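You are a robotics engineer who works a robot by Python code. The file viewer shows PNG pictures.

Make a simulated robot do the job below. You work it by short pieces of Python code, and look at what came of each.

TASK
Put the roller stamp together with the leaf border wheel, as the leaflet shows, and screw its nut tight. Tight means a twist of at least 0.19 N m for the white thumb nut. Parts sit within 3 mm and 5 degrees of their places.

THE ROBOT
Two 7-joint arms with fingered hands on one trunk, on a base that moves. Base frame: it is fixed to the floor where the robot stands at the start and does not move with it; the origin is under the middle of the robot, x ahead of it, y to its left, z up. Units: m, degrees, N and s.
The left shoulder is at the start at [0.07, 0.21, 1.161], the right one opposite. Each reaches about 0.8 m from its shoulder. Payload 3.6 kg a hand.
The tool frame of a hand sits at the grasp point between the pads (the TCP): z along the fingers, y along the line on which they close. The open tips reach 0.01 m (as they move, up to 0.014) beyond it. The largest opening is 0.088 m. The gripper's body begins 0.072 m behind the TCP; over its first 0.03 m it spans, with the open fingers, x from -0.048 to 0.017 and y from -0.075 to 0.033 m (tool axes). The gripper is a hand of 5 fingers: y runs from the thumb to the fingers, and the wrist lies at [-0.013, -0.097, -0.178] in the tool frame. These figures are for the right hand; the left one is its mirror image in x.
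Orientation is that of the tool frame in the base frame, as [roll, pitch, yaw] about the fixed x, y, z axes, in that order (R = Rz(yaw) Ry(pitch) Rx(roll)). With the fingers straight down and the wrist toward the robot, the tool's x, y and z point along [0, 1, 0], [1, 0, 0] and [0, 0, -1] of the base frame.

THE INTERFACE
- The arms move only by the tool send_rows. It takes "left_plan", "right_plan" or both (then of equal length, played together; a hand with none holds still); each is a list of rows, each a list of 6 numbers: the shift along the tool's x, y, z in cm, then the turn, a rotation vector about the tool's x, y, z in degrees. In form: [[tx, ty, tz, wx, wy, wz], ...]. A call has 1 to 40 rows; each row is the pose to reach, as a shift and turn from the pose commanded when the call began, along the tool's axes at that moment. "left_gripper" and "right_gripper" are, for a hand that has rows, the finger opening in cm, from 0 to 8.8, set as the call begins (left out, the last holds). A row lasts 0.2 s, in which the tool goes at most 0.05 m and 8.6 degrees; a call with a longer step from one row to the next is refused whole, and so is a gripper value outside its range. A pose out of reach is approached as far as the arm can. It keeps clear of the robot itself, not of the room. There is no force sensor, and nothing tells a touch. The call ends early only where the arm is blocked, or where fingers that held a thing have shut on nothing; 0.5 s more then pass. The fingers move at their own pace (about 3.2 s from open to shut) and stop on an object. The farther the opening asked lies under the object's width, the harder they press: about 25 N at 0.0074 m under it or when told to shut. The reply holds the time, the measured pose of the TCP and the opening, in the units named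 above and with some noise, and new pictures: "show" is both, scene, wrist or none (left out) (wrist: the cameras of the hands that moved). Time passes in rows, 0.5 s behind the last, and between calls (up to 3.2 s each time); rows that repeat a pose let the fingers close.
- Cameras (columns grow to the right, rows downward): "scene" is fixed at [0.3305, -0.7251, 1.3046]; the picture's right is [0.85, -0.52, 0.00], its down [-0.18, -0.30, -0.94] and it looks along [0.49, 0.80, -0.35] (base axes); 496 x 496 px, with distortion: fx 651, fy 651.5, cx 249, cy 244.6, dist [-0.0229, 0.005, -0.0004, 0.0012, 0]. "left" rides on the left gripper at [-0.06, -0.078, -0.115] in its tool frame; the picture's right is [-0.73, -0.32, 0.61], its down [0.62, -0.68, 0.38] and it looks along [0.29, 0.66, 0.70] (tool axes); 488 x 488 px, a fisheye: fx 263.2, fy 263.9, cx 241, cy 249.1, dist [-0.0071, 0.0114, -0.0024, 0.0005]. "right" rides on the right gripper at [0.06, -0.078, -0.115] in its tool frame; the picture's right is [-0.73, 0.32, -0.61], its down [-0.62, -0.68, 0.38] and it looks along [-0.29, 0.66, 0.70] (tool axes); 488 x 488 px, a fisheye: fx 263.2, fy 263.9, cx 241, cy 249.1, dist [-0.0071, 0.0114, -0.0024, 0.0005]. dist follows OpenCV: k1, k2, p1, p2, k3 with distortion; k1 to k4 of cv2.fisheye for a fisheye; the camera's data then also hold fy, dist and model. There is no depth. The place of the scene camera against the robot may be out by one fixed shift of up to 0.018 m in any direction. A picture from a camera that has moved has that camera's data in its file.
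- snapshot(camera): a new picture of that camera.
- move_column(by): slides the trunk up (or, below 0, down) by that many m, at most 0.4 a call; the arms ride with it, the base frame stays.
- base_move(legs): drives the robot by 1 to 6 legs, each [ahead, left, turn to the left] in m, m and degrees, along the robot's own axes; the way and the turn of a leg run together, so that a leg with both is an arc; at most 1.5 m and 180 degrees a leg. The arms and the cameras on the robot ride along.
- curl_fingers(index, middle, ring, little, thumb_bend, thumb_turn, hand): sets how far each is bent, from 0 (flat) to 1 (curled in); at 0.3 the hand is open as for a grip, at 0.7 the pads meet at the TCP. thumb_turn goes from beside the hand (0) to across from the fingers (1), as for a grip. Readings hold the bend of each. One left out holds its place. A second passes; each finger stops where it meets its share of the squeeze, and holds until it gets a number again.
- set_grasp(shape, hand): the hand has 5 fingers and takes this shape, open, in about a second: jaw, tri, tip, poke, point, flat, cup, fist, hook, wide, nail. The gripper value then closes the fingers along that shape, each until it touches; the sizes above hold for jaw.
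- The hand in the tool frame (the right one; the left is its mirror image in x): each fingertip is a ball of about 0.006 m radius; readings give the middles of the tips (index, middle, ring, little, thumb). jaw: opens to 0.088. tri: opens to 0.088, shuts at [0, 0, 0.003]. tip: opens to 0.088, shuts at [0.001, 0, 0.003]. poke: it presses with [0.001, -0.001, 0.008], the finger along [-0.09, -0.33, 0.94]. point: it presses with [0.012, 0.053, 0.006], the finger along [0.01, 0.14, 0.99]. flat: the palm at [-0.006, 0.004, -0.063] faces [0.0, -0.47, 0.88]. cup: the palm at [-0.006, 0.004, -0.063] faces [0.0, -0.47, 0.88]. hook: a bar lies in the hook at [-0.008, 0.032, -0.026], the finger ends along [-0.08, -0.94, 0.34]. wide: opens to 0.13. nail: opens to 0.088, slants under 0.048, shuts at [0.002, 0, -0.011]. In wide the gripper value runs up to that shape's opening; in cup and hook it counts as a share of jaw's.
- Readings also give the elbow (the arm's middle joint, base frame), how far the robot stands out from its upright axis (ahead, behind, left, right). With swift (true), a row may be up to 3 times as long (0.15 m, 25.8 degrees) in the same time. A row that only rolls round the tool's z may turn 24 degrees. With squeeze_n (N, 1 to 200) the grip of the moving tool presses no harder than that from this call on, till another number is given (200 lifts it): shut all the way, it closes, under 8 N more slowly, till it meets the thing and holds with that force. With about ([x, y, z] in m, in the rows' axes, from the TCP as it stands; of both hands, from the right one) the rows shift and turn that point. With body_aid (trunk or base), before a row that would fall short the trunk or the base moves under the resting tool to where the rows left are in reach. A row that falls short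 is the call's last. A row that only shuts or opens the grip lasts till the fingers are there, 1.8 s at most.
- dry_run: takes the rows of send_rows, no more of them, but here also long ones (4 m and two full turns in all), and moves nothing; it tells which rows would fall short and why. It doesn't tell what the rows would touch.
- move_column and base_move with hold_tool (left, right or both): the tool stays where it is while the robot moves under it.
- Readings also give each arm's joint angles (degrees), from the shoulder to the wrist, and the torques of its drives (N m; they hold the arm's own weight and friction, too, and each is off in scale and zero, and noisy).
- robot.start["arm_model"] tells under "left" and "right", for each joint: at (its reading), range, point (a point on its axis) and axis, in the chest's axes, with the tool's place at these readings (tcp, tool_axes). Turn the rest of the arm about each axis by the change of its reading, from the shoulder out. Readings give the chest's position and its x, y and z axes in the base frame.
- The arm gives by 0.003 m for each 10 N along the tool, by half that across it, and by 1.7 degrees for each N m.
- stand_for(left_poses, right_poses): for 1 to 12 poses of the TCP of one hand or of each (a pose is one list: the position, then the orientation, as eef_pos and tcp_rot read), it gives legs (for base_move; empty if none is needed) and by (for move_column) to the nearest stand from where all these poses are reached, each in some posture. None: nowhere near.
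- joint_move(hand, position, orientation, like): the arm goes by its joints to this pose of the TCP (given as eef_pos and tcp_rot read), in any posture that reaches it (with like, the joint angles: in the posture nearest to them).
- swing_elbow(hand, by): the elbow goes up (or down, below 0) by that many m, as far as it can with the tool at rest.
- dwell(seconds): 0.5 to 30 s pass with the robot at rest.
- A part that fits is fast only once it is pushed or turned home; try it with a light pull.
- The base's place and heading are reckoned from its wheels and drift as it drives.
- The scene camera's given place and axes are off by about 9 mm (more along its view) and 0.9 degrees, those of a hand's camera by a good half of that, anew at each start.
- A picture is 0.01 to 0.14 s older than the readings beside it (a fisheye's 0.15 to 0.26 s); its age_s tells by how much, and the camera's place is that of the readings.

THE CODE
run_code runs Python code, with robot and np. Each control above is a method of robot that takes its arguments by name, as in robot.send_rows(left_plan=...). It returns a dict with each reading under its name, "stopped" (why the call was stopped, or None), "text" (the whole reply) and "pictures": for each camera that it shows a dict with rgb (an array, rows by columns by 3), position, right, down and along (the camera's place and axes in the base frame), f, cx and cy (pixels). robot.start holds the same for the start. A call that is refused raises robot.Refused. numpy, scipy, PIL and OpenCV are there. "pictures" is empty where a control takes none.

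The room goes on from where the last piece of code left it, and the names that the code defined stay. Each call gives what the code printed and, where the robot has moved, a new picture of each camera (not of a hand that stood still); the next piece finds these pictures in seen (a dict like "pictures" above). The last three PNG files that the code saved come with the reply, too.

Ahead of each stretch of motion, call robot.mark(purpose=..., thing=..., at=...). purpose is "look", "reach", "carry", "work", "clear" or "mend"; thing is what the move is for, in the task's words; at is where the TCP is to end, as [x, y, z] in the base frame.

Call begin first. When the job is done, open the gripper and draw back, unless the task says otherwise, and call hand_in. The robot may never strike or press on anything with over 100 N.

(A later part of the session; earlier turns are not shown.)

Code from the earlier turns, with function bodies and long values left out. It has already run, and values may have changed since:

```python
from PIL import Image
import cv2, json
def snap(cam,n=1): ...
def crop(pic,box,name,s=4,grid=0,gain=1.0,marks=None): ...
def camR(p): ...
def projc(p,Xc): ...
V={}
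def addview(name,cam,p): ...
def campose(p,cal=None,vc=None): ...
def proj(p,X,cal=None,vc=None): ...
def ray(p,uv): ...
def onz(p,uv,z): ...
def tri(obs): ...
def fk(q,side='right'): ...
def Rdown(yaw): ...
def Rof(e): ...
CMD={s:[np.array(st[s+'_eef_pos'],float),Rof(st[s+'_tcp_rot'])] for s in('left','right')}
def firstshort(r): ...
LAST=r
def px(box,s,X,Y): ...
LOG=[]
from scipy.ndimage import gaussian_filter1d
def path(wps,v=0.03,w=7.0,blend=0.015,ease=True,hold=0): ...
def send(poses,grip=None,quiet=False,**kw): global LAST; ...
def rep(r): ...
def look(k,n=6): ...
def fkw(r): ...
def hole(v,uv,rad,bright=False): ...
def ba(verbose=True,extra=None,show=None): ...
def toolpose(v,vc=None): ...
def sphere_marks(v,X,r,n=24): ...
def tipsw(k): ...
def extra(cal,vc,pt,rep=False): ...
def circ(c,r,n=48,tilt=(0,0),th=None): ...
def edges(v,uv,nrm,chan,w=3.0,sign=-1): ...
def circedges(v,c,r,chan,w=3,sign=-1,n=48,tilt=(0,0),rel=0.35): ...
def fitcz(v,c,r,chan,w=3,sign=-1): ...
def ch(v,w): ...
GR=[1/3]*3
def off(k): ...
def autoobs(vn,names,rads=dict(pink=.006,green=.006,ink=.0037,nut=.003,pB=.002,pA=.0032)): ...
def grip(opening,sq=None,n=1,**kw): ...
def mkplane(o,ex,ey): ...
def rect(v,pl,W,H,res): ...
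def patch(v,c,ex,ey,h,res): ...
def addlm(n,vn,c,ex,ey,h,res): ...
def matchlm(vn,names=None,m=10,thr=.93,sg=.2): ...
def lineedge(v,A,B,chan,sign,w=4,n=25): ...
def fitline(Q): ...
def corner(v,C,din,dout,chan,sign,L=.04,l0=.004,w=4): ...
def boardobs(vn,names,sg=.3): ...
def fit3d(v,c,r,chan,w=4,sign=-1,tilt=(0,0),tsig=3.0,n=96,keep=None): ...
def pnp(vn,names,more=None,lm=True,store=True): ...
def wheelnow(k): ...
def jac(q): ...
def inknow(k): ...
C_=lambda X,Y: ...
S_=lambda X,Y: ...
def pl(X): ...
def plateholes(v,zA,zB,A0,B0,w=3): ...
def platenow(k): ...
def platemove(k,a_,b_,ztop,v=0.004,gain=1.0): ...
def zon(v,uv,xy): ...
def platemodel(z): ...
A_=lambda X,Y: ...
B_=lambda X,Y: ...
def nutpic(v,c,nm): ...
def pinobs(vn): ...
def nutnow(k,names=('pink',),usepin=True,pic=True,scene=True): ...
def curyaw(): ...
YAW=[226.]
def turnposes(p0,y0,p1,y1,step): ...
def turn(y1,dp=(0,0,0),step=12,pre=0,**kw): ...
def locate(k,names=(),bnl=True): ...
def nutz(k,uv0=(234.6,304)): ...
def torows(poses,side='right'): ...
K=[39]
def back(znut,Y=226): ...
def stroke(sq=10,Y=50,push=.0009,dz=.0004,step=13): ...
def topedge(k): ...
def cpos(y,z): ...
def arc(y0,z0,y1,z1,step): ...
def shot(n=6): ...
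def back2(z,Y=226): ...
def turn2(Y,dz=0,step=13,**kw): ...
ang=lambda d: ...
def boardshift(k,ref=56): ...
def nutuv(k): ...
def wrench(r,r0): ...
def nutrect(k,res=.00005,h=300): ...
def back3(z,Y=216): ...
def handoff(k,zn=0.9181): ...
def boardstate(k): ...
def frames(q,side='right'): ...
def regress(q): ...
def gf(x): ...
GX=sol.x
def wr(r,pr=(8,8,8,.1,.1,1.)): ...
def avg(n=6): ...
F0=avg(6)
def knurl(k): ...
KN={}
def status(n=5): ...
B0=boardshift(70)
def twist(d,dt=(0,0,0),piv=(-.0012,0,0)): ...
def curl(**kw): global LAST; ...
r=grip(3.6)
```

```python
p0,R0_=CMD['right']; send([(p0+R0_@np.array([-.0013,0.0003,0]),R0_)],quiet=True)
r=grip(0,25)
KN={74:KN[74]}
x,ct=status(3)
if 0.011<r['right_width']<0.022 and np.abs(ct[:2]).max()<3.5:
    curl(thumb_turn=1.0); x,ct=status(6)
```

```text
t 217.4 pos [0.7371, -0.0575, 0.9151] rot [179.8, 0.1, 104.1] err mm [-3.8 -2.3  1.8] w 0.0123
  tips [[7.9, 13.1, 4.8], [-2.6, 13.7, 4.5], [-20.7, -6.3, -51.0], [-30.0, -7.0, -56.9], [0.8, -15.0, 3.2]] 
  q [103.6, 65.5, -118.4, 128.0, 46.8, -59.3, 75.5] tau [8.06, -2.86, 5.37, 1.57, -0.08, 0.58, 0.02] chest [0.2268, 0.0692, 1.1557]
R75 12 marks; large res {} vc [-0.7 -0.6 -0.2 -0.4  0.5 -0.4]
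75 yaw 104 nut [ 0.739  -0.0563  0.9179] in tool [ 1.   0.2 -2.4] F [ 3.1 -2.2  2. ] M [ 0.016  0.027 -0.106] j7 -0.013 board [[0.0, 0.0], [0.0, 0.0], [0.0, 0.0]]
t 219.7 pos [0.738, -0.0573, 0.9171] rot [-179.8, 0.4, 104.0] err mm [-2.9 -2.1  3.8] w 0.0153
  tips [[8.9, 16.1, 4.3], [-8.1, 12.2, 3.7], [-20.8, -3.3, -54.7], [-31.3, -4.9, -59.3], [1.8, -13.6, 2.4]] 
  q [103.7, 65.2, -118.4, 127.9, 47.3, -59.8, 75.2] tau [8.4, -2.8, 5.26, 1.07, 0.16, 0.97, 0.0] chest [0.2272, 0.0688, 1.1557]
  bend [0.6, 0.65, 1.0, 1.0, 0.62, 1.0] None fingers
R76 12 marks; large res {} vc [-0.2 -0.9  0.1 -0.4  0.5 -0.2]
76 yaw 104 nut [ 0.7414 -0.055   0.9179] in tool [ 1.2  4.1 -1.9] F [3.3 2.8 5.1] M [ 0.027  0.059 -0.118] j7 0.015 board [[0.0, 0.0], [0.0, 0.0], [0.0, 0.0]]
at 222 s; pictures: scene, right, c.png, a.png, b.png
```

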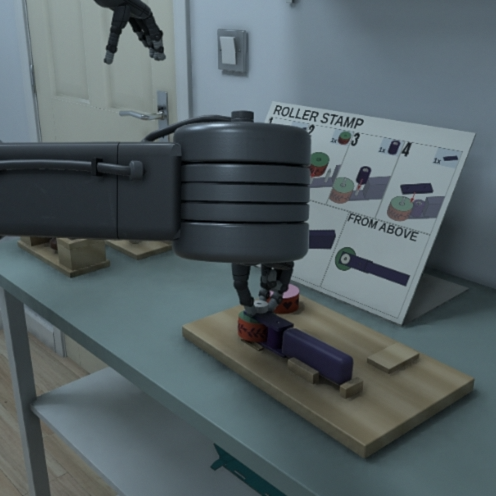

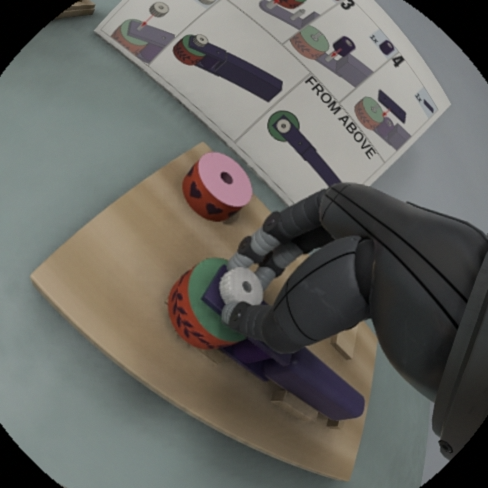

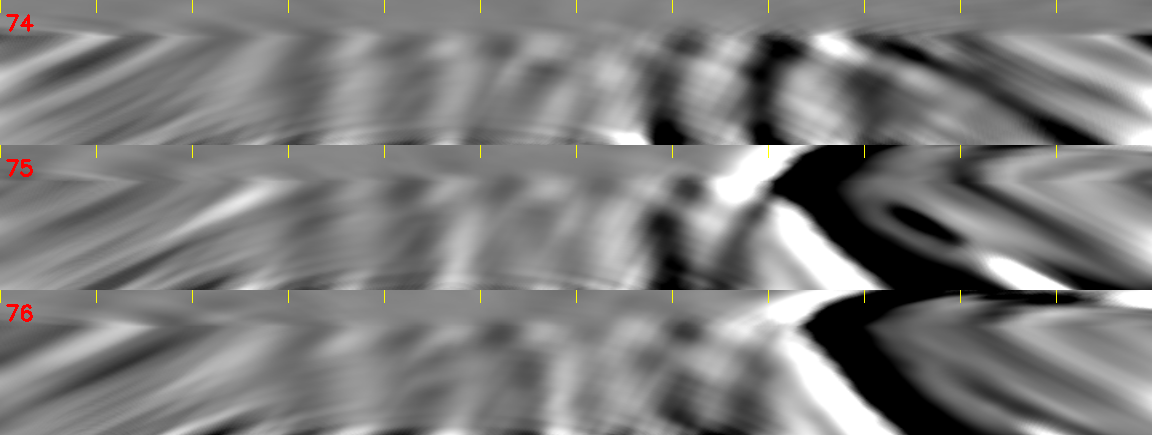

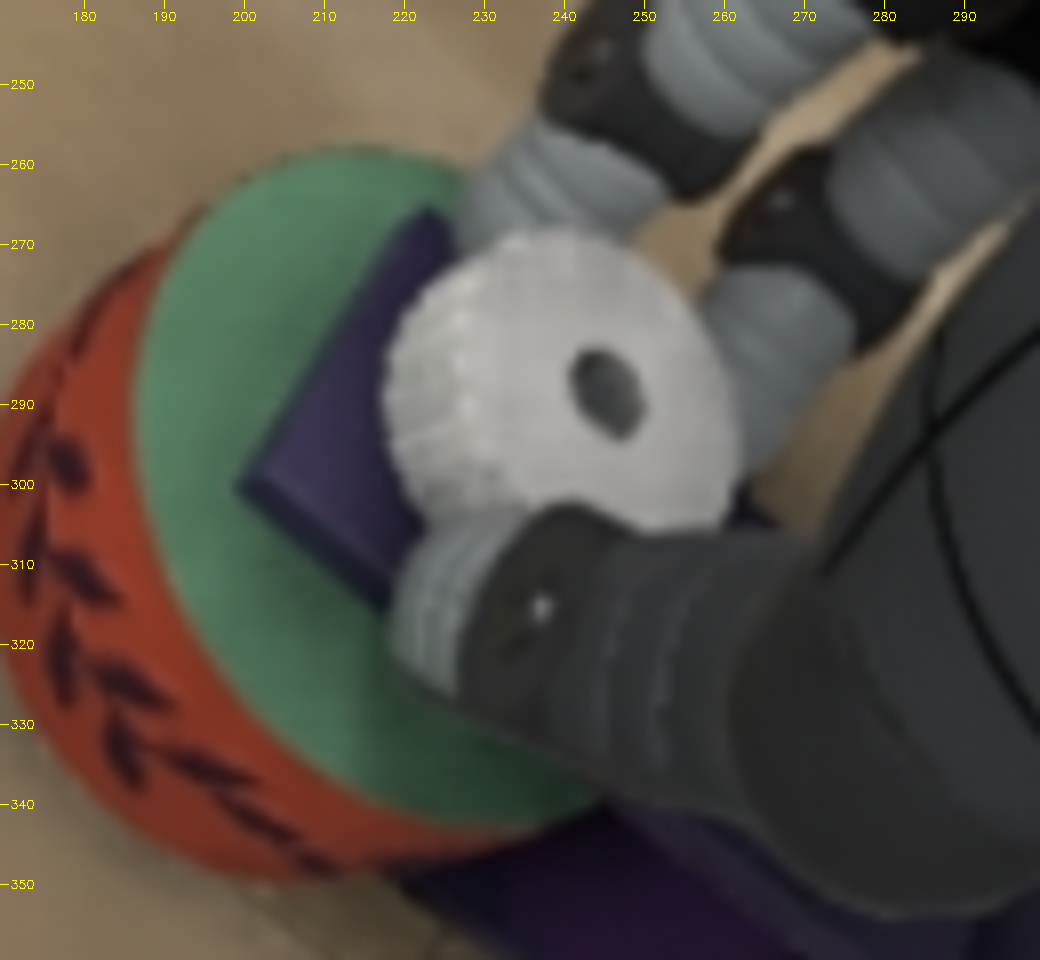

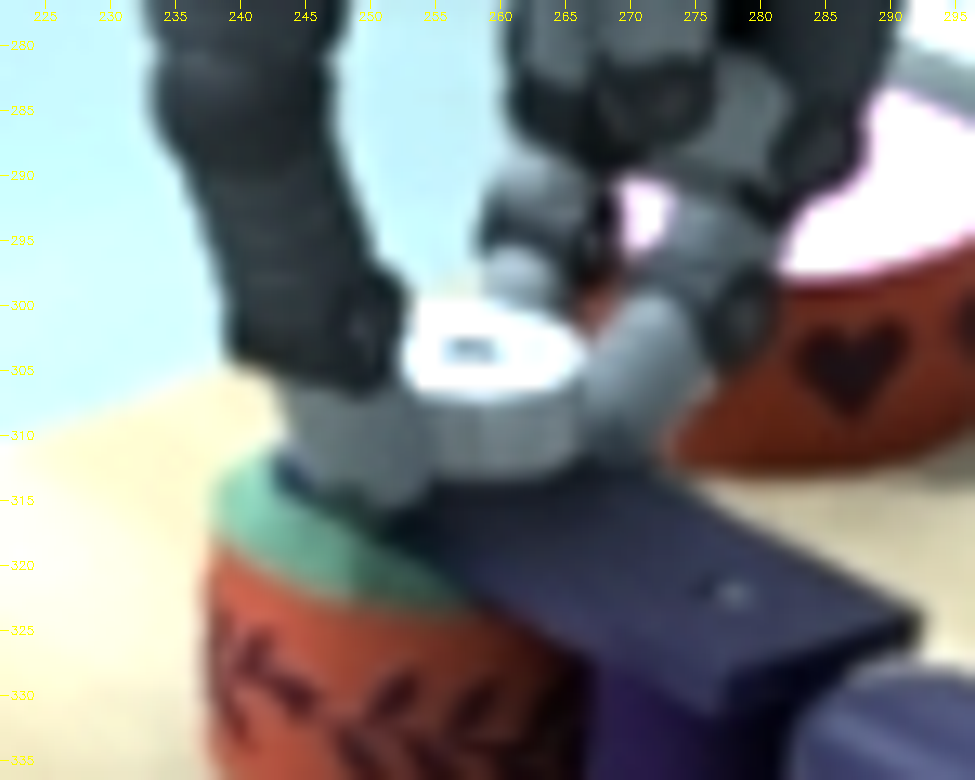

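```python
twist(10,(0,-0.003,0),piv=(0.001,0.003,0)); x,ct=status(6)
```

```text
t 223.3 pos [0.7352, -0.0565, 0.9179] rot [179.6, 0.3, 94.2] err mm [-2.5 -1.6  4.6] w 0.0152
  tips [[9.8, 17.2, 5.0], [-6.7, 19.1, 3.9], [-20.8, -3.3, -54.7], [-31.3, -4.9, -59.3], [-3.0, -10.6, 1.1]] 
  q [102.1, 62.7, -116.7, 129.4, 44.7, -68.2, 87.2] tau [7.01, -1.65, 4.21, 0.82, 0.27, -0.13, -0.01] chest [0.2263, 0.0699, 1.1558]
R77 13 marks; large res {} vc [-0.1  0.8 -1.3  0.7 -1.1 -1.2]
77 yaw 94 nut [ 0.7376 -0.0612  0.9179] in tool [-6.1  1.7 -0.7] F [-0.5 -2.9  4.1] M [0.096 0.048 0.056] j7 -0.012 board [[0.0, 0.0], [0.0, 0.0], [0.0, 0.0]]
at 226 s; pictures: scene, right, c.png, a.png, b.png
```

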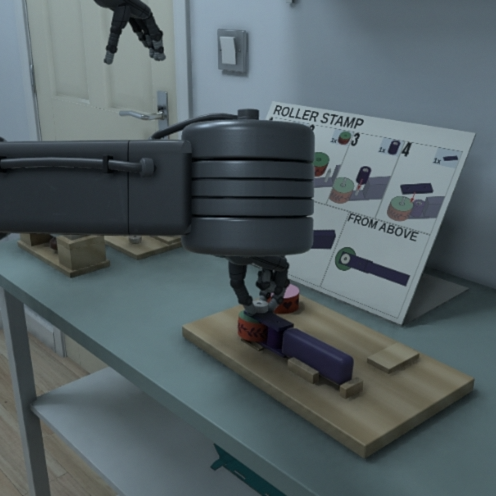

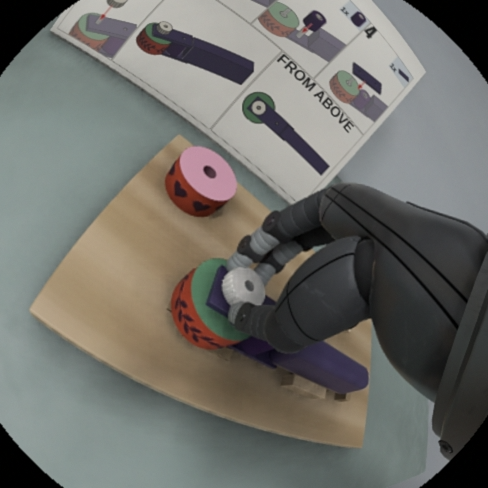

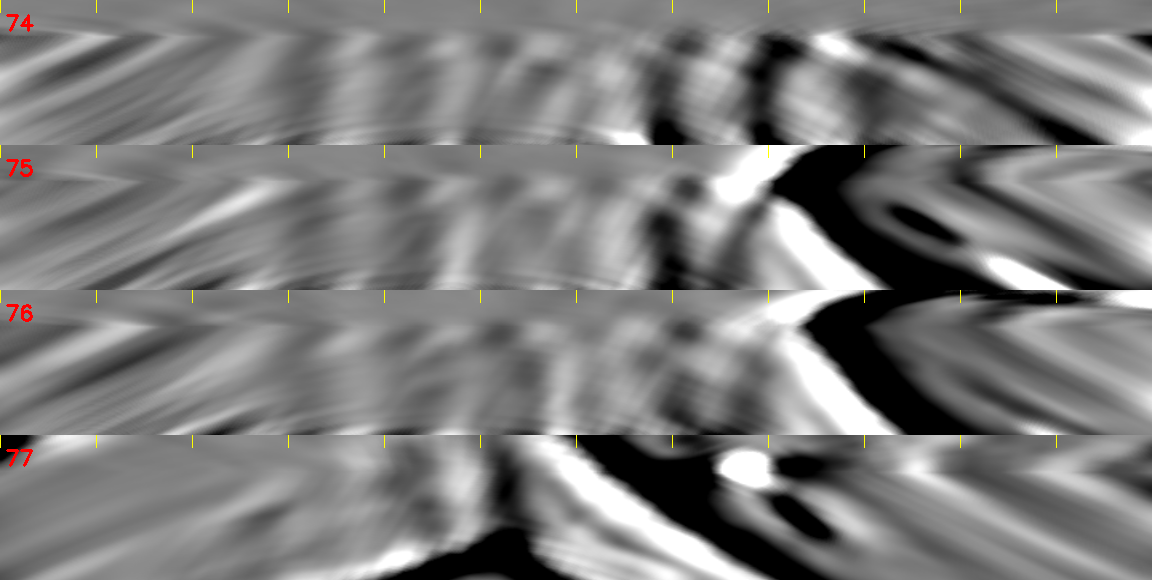

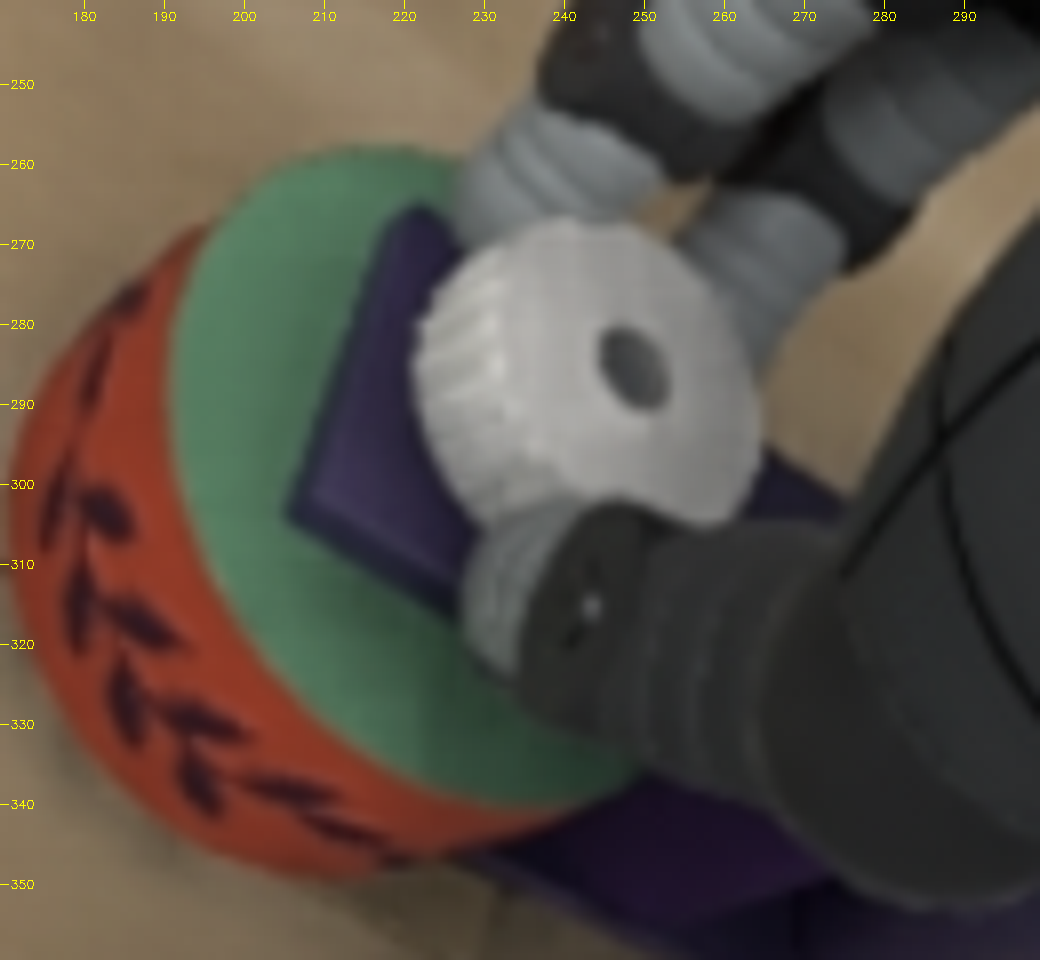

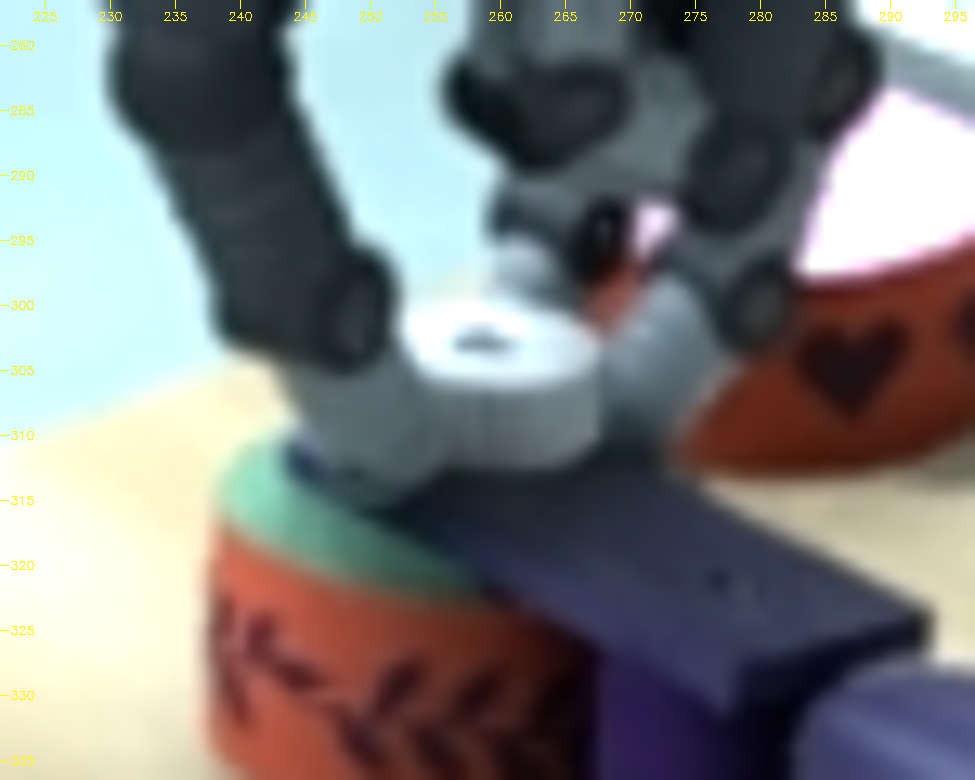

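```python
def findhole(v):
    g=ch(v,GR); a=cv2.GaussianBlur(g,(0,0),2.5)-cv2.GaussianBlur(g,(0,0),6); w=a[278:306,236:258]; j,i=np.unravel_index(w.argmin(),w.shape); return (236+i,278+j)
def knurl(k):
    vn='R%d'%k; v=V[vn]; t,R=toolpose(v); c=fitcz(v,onz(v,findhole(v),.9179),.0032,ch(v,GR),3,1)[0]
    th=np.radians(np.arange(60,240,.25)); rows=[]
    g=v['rgb'].astype(np.float32).mean(2)
    for rr,dz_ in [(r_,0) for r_ in np.arange(.009,.012,.0001)]+[(.012,d) for d in np.arange(0,.009,.0001)]:
        uv=proj(v,circ(c-[0,0,dz_],rr,th=th)).astype(np.float32); rows.append(cv2.remap(g,uv[None,:,0],uv[None,:,1],cv2.INTER_CUBIC)[0])
    I=np.array(rows); Hh=I/gaussian_filter1d(I,30,axis=1)-1
    im=np.clip(128+Hh*900,0,255).astype(np.uint8); im=cv2.cvtColor(cv2.resize(im,None,fx=1.6,fy=1.2),cv2.COLOR_GRAY2RGB)
    for a in range(60,240,15): cv2.line(im,(int((a-60)*6.4),0),(int((a-60)*6.4),12),(255,255,0),1)
    cv2.putText(im,str(k),(5,30),0,.7,(255,0,0),2)
    return im,c,R.T@(c-t)*1e3,Hh
KN[77]=knurl(77)[::3]; print(knurl(77)[1:3])
AV={}
def status(n=6):
    k=shot(10); pnp('R%d'%k,['pink'],store=False); im,c,ct,Hh=knurl(k); KN[k]=(im,Hh)
    Fa=avg(n); AV[k]=Fa; x,e=wr(Fa)
    print(k,'yaw',YAW[0],'nut',c,'in tool',ct.round(1),'F',x[:3].round(1),'M',x[3:].round(3),'| wide prior',wr(Fa,(15,15,15,.4,.4,2))[0].round(2),'j7',Fa['right_joint torques'][6].round(3),'board',(boardshift(k)-B0).tolist())
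    Image.fromarray(np.vstack([q[0] for q in list(KN.values())[-6:]])).save('c.png')
    crop(V['R%d'%k],(170,240,300,360),'a.png',8,10,1.1); crop(V['S%d'%k],(222,277,372,407),'b.png',7,10,2.0)
    return x,ct
curl(thumb_turn=0.975); x,ct=status(6)
```

```text
(array([ 0.7437, -0.0553,  0.9179]), array([-0.6233,  8.1846, -0.6387]))
t 226.9 pos [0.7358, -0.056, 0.9159] rot [179.7, 0.3, 94.3] err mm [-1.9 -1.1  2.6] w 0.0126
  tips [[10.6, 18.9, 4.5], [-6.7, 19.1, 3.9], [-20.8, -3.3, -54.7], [-31.3, -4.9, -59.3], [7.9, -9.5, 0.9]] 
  q [102.1, 62.8, -116.7, 129.4, 44.9, -68.1, 87.0] tau [8.11, -2.08, 4.43, 0.71, 0.31, 0.56, 0.11] chest [0.226, 0.0694, 1.1558]
  bend [0.56, 0.57, 1.0, 1.0, 0.64, 0.97] None fingers
R78 13 marks; large res {} vc [-0.2 -0.  -0.3  0.2  0.1 -0.3]
78 yaw 94 nut [ 0.7438 -0.0553  0.9179] in tool [ 1.   9.  -0.7] F [ 2.2 -0.7  5. ] M [0.098 0.066 0.068] | wide prior [ 1.04 -0.08  4.38  0.38  0.31 -0.09] j7 0.105 board [[0.0, 0.0], [0.0, 0.0], [0.0, 0.0]]
at 230 s; pictures: scene, c.png, a.png, b.png
```

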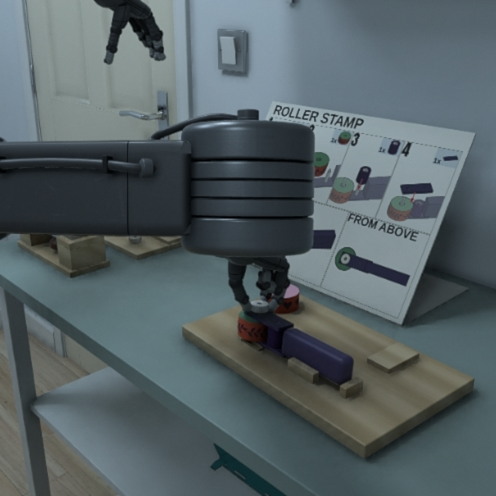

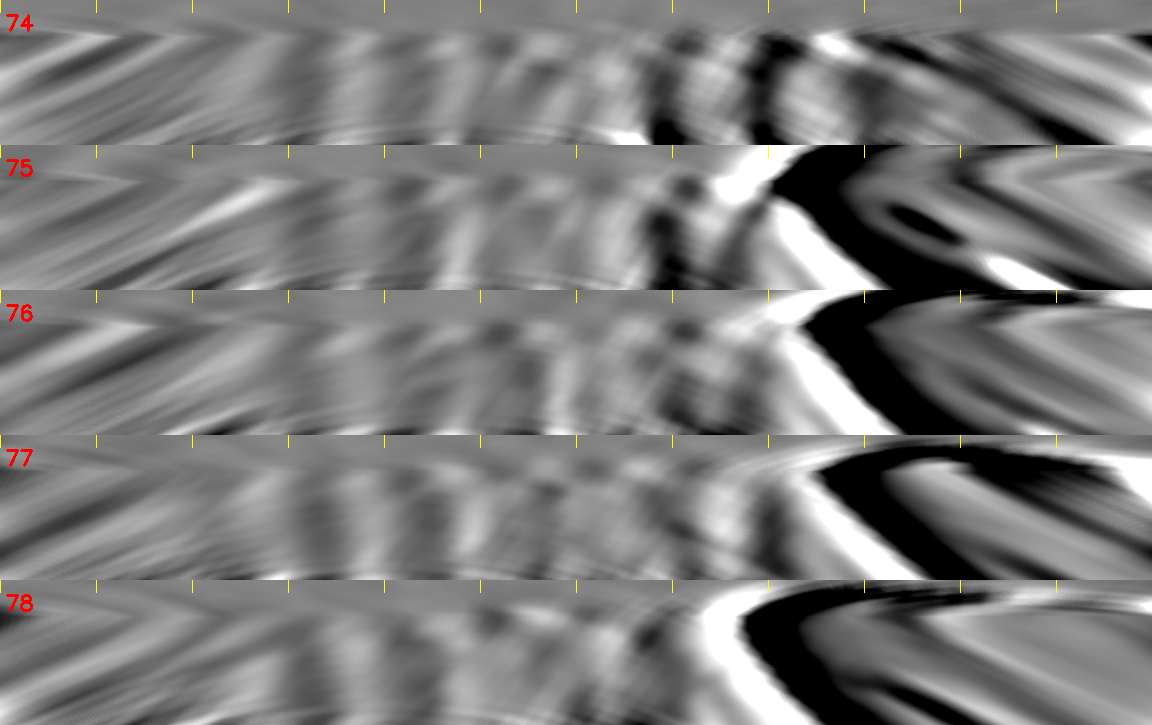

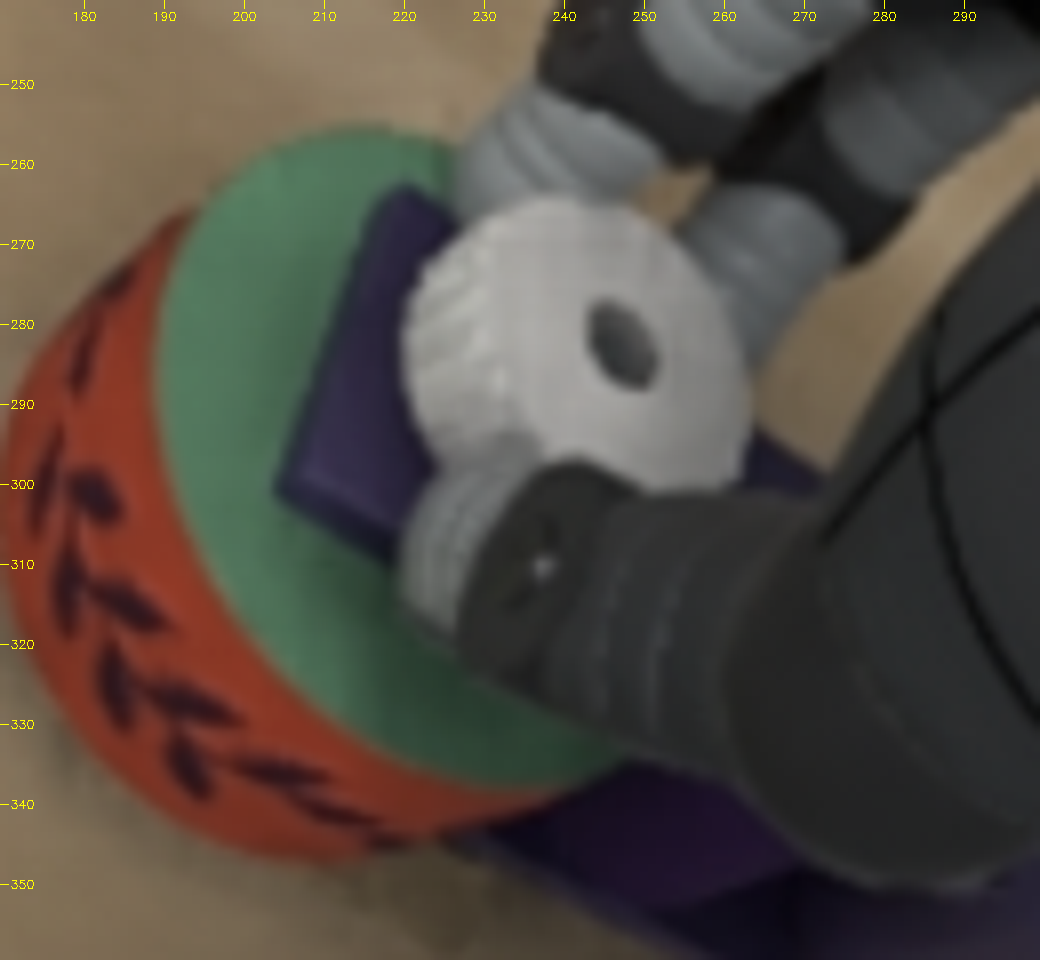

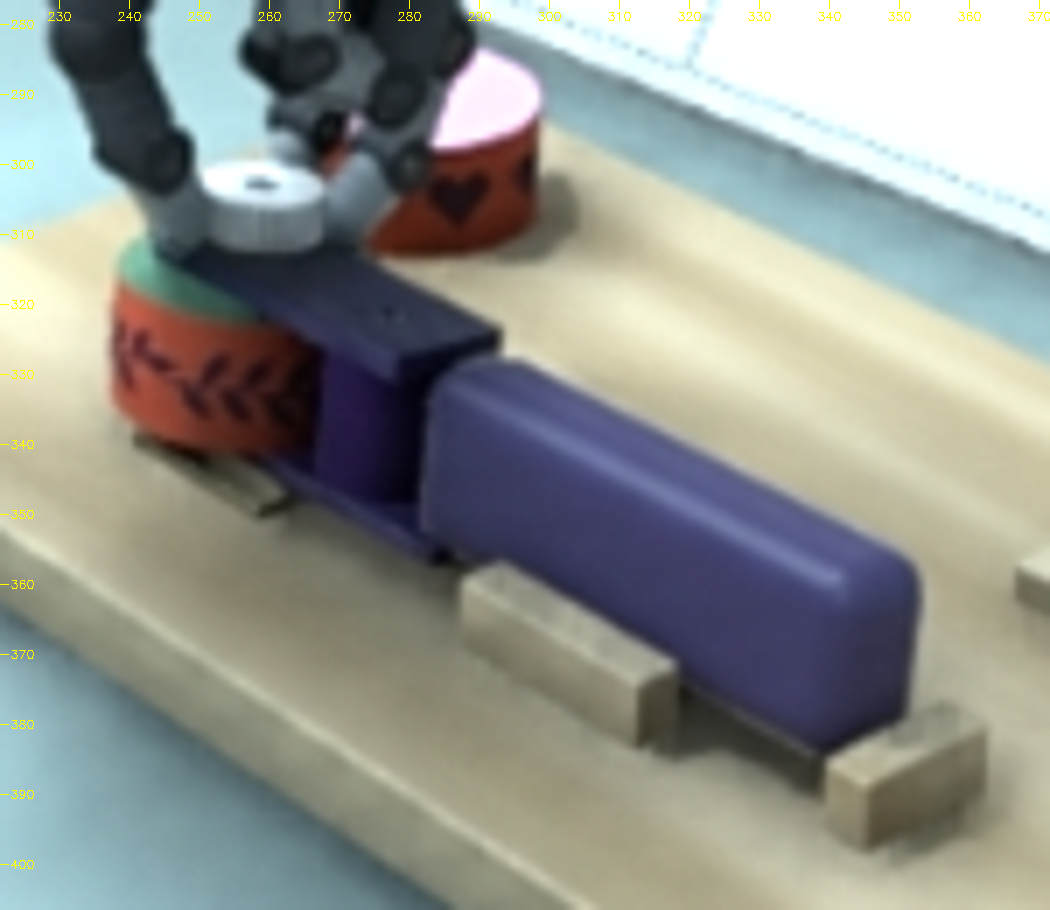

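```python
rows=[]
for cam,bx,sc,g in(('R',(195,250,285,345),4,1.2),('S',(230,285,280,325),7,2.2)):
    ims=[]
    for j in (72,73,75,77,78):
        v=V['%s%d'%(cam,j)]
        crop(v,bx,'t.png',sc,0,g,sum([sphere_marks(v,X,.0055) for X in tipsw(j)],[])); im=np.array(Image.open('t.png')); cv2.putText(im,str(j),(5,20),0,.7,(255,0,0),2); ims.append(im)
    Image.fromarray(np.hstack(ims)).save(cam+'.png')
import os; os.remove('t.png')
for pr in((8,8,8,.1,.1,1),(8,8,8,.25,.05,1),(15,15,15,.4,.4,2)):
    print(pr,[q.round(3) for q in wr(AV[78],pr)])
q=AV[78]['right_joint angles']; J=jac(q); Rt=fk(q)[1]; Jt=np.vstack([Rt.T@J[:3],Rt.T@J[3:]]); print(Jt.T.round(3))
print((AV[78]['right_joint torques']-GX[35:42])/(1+GX[28:35])-regress(q)@GX[:28], AV[78]['sd'])
```

```text
(8, 8, 8, 0.1, 0.1, 1) [array([ 2.238, -0.742,  5.02 ,  0.098,  0.066,  0.068]), array([0.644, 0.717, 0.762, 0.091, 0.094, 0.061])]
(8, 8, 8, 0.25, 0.05, 1) [array([2.557, 0.059, 4.837, 0.324, 0.015, 0.08 ]), array([0.491, 0.839, 0.769, 0.164, 0.049, 0.042])]
(15, 15, 15, 0.4, 0.4, 2) [array([ 1.037, -0.081,  4.379,  0.381,  0.313, -0.092]), array([1.336, 0.998, 0.832, 0.196, 0.242, 0.136])]
[[ 0.03   0.238 -0.399 -0.991  0.136  0.007]
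 [-0.341  0.028  0.006  0.034  0.2    0.979]
 [ 0.17   0.194 -0.348 -0.821  0.564 -0.087]
 [ 0.24  -0.32  -0.004  0.225  0.181 -0.957]
 [ 0.021 -0.161  0.086  0.926  0.264  0.268]
 [ 0.2    0.002 -0.015 -0.054  0.797 -0.601]
 [ 0.03   0.01  -0.008 -0.     0.602  0.799]]
[-1.8933 -0.2014 -1.4975  0.4114  0.856   0.4468  0.1105] [0.2007 0.1263 0.0274 0.0524 0.0569 0.0454 0.0055]
at 230 s; pictures: R.png, S.png
```

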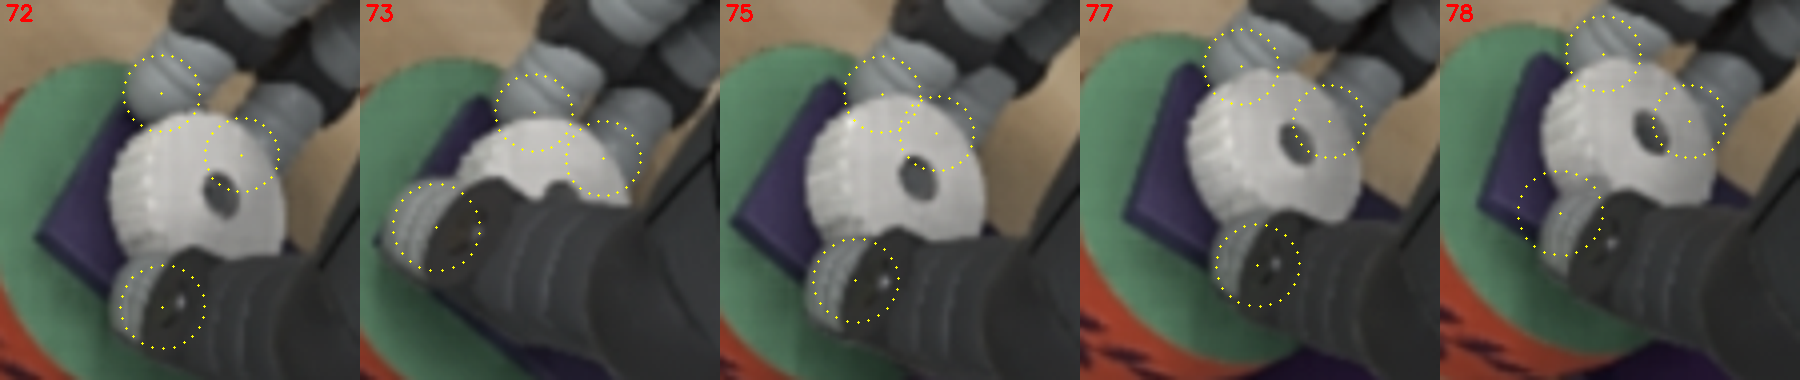

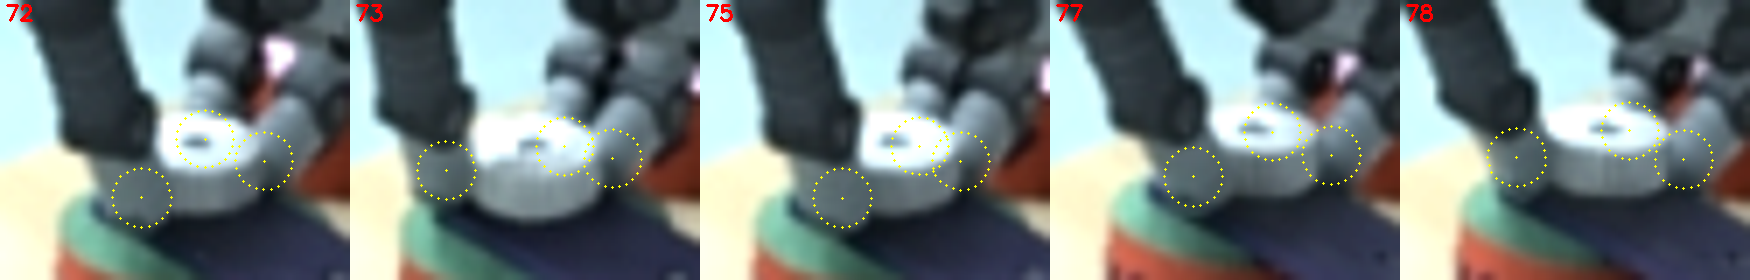

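```python
print(AV[78]['right_fingertips'][[0,1,4]]*1e3)
p74=V['R74']['cmd'][0]; p=p74+[0.0005,-0.0003,0.0008]; p0=CMD['right'][0]
ps=[tuple(CMD['right'])]*5+turnposes(p0,94,p,110,5)
send(ps,grip=3.8); YAW[0]=110
KN={74:KN[74]}
x,ct=status(8)
```

```text
[[10.6 18.9  4.5]
 [-6.7 19.1  3.9]
 [ 7.9 -9.5  0.9]]
t 236.1 pos [0.7389, -0.0556, 0.9145] rot [-179.9, 0.2, 110.1] err mm [-1.9 -1.3  0.4] w 0.0384
  tips [[8.3, 25.2, 3.8], [-8.8, 25.2, 3.9], [-21.0, -6.0, -47.2], [-31.5, -7.0, -52.4], [-0.7, -26.2, 1.9]] 
  q [104.7, 66.2, -119.6, 126.9, 49.2, -54.7, 68.0] tau [9.47, -1.43, 6.12, 0.1, -0.37, 0.41, -0.01] chest [0.2264, 0.0688, 1.1561]
R79 14 marks; large res {} vc [-0.2 -0.6  0.4 -0.8  0.5  0.9]
79 yaw 110 nut [ 0.7385 -0.0572  0.9179] in tool [-1.4 -1.5 -2.8] F [ 0.  -0.3 -0.3] M [-0.013  0.026 -0.006] | wide prior [-0.62 -0.89 -0.43 -0.11  0.15 -0.07] j7 0.004 board [[0.0, 0.0], [0.0, 0.0], [0.0, 0.0]]
at 240 s; pictures: scene, right, c.png, a.png, b.png
```

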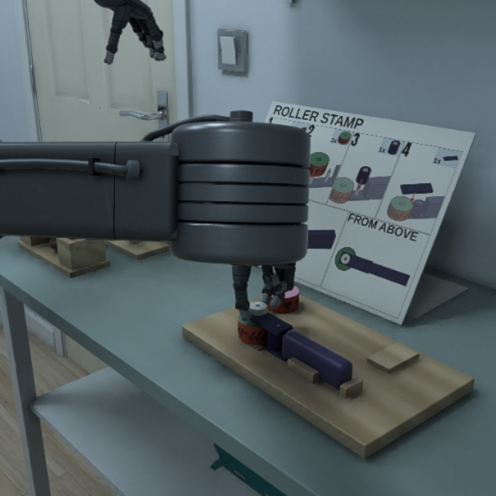

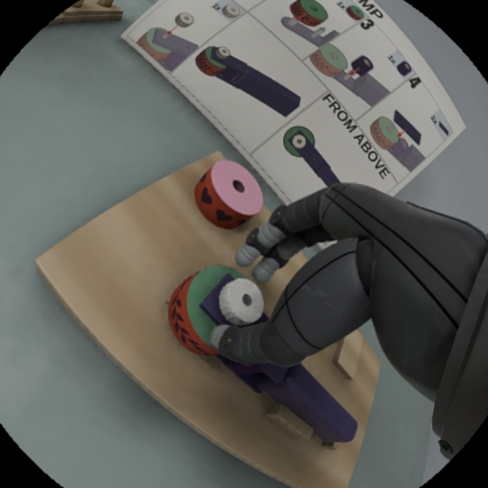

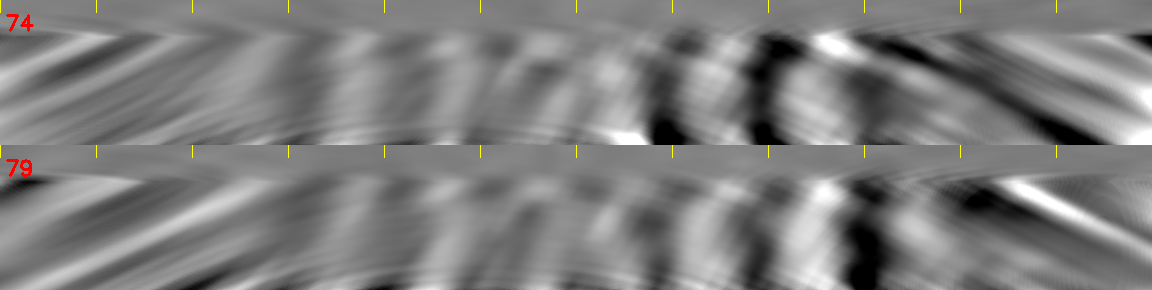

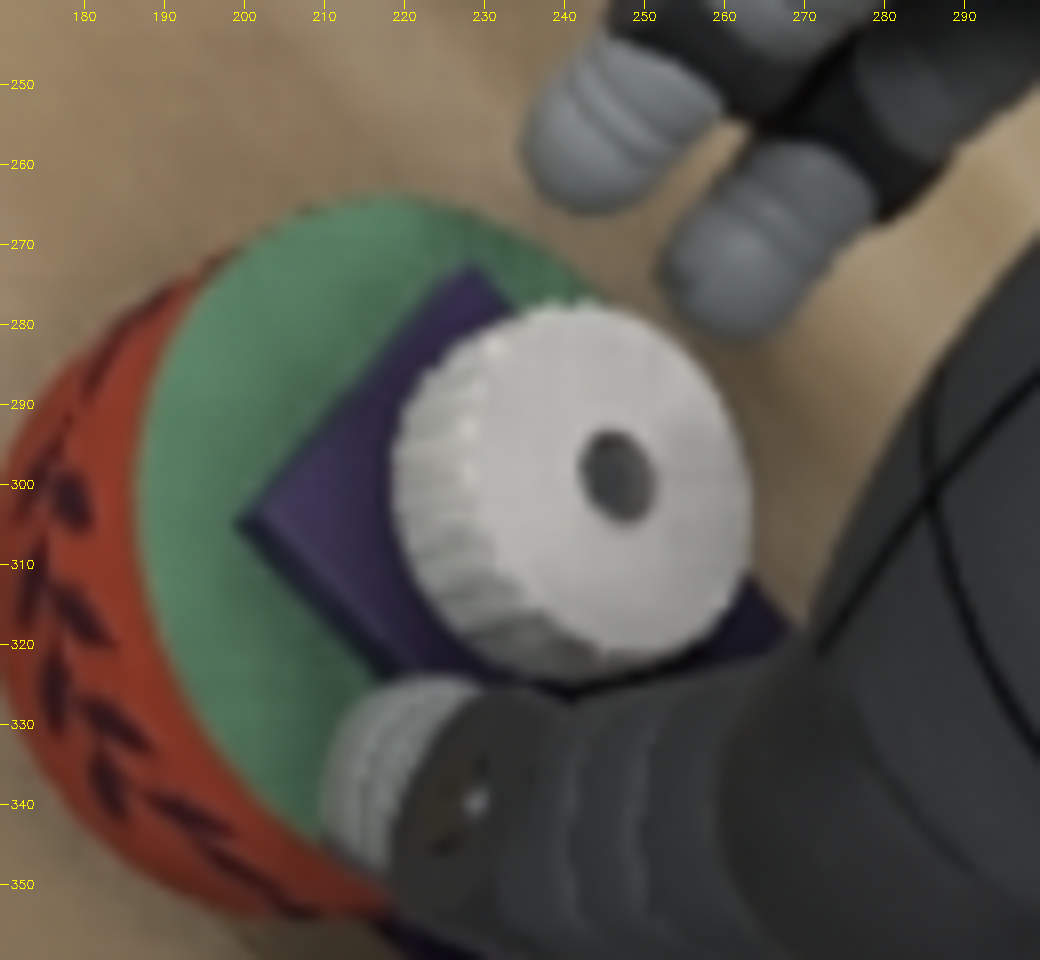

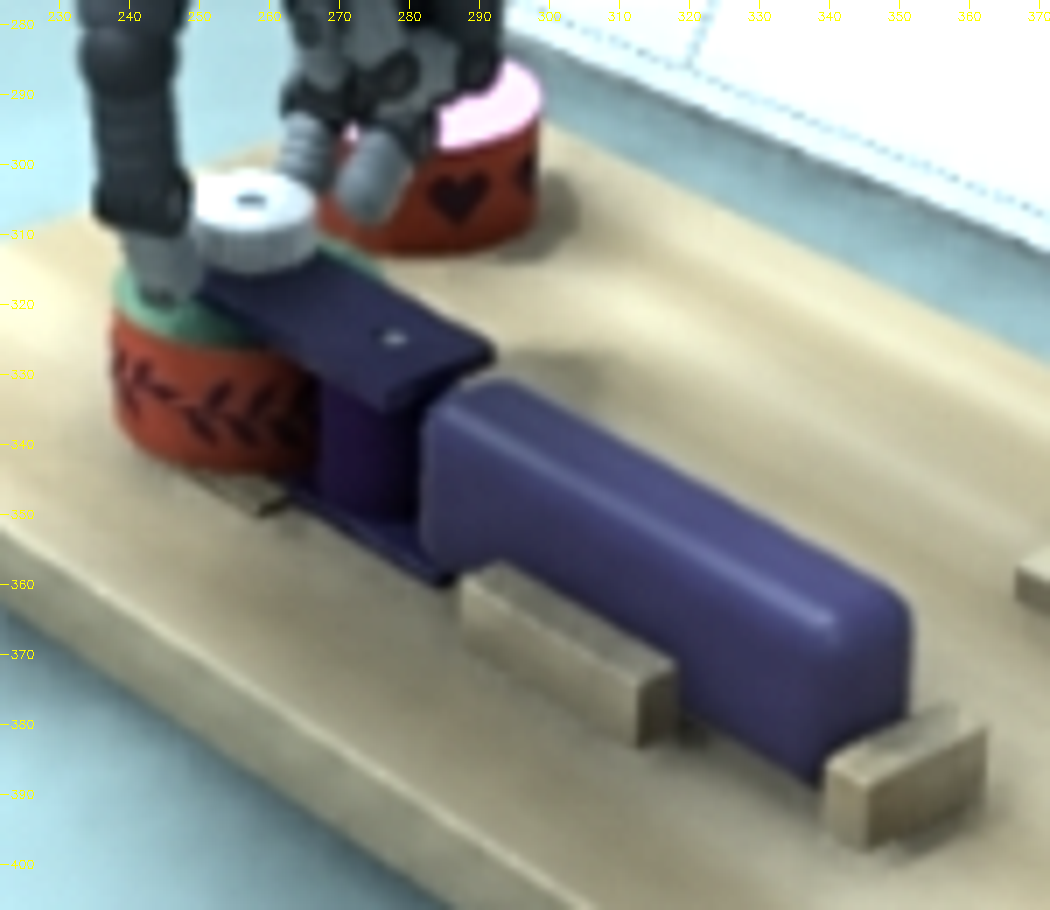

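```python
PRI=(8,8,8,.2,.04,1)
def mnut(k,ct):
    x=wr(AV[k],PRI)[0]-W0; m=x[5]-(ct[0]*x[1]-ct[1]*x[0])*1e-3; print('   >>> twist at the nut',m.round(3),'F',x[:3].round(1),'Mx',x[3].round(2)); return m,x
W0=np.mean([wr(AV[79],PRI)[0],wr(F0,PRI)[0]],0); print(W0)
p0,R0_=CMD['right']; send([(p0+R0_@np.array([-.0003,-0.001,-0.0003]),R0_)],quiet=True)
r=grip(0,20)
if 0.012<r['right_width']<0.022:
    twist(11,(-0.0002,0,0)); x,ct=status(4); m,x=mnut(K[0]-1,ct)
    if abs(ct[1])<3:
        curl(thumb_turn=0.997); x,ct=status(6); m,x=mnut(K[0]-1,ct)
```

```text
[ 0.1065 -0.2371 -0.1069 -0.047   0.0043  0.0115]
t 242.0 pos [0.7382, -0.0555, 0.9148] rot [179.9, 0.2, 109.9] err mm [-1.8 -0.6  0.4] w 0.015
  tips [[9.1, 14.1, 4.3], [-8.0, 13.0, 2.9], [-21.1, -5.6, -51.6], [-30.7, -6.0, -57.2], [1.2, -16.0, 2.0]] 
  q [104.6, 66.5, -119.5, 127.3, 48.8, -54.9, 68.4] tau [8.07, -2.66, 5.09, 0.83, -0.08, 0.21, -0.04] chest [0.2262, 0.0688, 1.1561]
t 243.3 pos [0.7372, -0.0556, 0.9152] rot [179.8, 0.1, 99.3] err mm [-3.  -0.6  0.8] w 0.0154
  tips [[8.4, 12.9, 4.3], [-7.7, 14.1, 3.8], [-20.7, -3.6, -54.6], [-31.2, -6.0, -58.6], [-3.3, -16.0, 2.3]] 
  q [102.8, 64.1, -117.5, 128.5, 45.7, -63.4, 81.4] tau [9.07, -1.28, 5.72, -0.24, -0.69, -0.48, -0.04] chest [0.2264, 0.0693, 1.1561]
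R80 12 marks; large res {} vc [-0.5  0.3 -0.1 -0.6 -0.3 -0.2]
80 yaw 99 nut [ 0.7399 -0.0574  0.9179] in tool [-2.7  1.5 -1.8] F [-3.4 -1.8  0.4] M [-0.005  0.009  0.101] | wide prior [-3.74 -1.99  0.34 -0.04  0.07  0.07] j7 -0.025 board [[0.25, 0.0], [0.0, 0.0], [0.0, 0.0]]
   >>> twist at the nut 0.085 F [-3.5 -1.5  0.5] Mx 0.03
t 246.1 pos [0.7396, -0.0559, 0.9148] rot [179.8, 0.1, 99.1] err mm [-0.6 -0.9  0.4] w 0.0001
  tips [[4.4, 6.8, 1.1], [-7.8, 4.5, 0.1], [-22.3, -5.4, -54.7], [-31.2, -6.0, -58.6], [12.2, 5.4, -4.3]] 
  q [102.7, 64.1, -117.6, 128.4, 45.7, -63.3, 81.3] tau [8.76, -1.58, 5.36, 1.36, 0.23, 0.21, -0.01] chest [0.2283, 0.069, 1.1563]
  bend [0.71, 0.71, 1.0, 1.0, 0.69, 0.96] None fingers
R81 12 marks; large res {'pink': [0.7, -3.8]} vc [ 0.3 -1.  -0.6 -0.3 -0.3 -0.4]
81 yaw 99 nut [ 0.7411 -0.0471  0.9179] in tool [ 9.5  3.3 -2.3] F [ 0.5 -4.4 -0.4] M [0.041 0.043 0.004] | wide prior [-0.34 -4.32 -0.79  0.14  0.22 -0.1 ] j7 0.005 board [[2.0, 1.75], [-0.5, 0.25], [-2.5, 2.0]]
   >>> twist at the nut 0.046 F [ 0.6 -3.9 -0.3] Mx 0.16
at 249 s; pictures: scene, right, c.png, a.png, b.png
```

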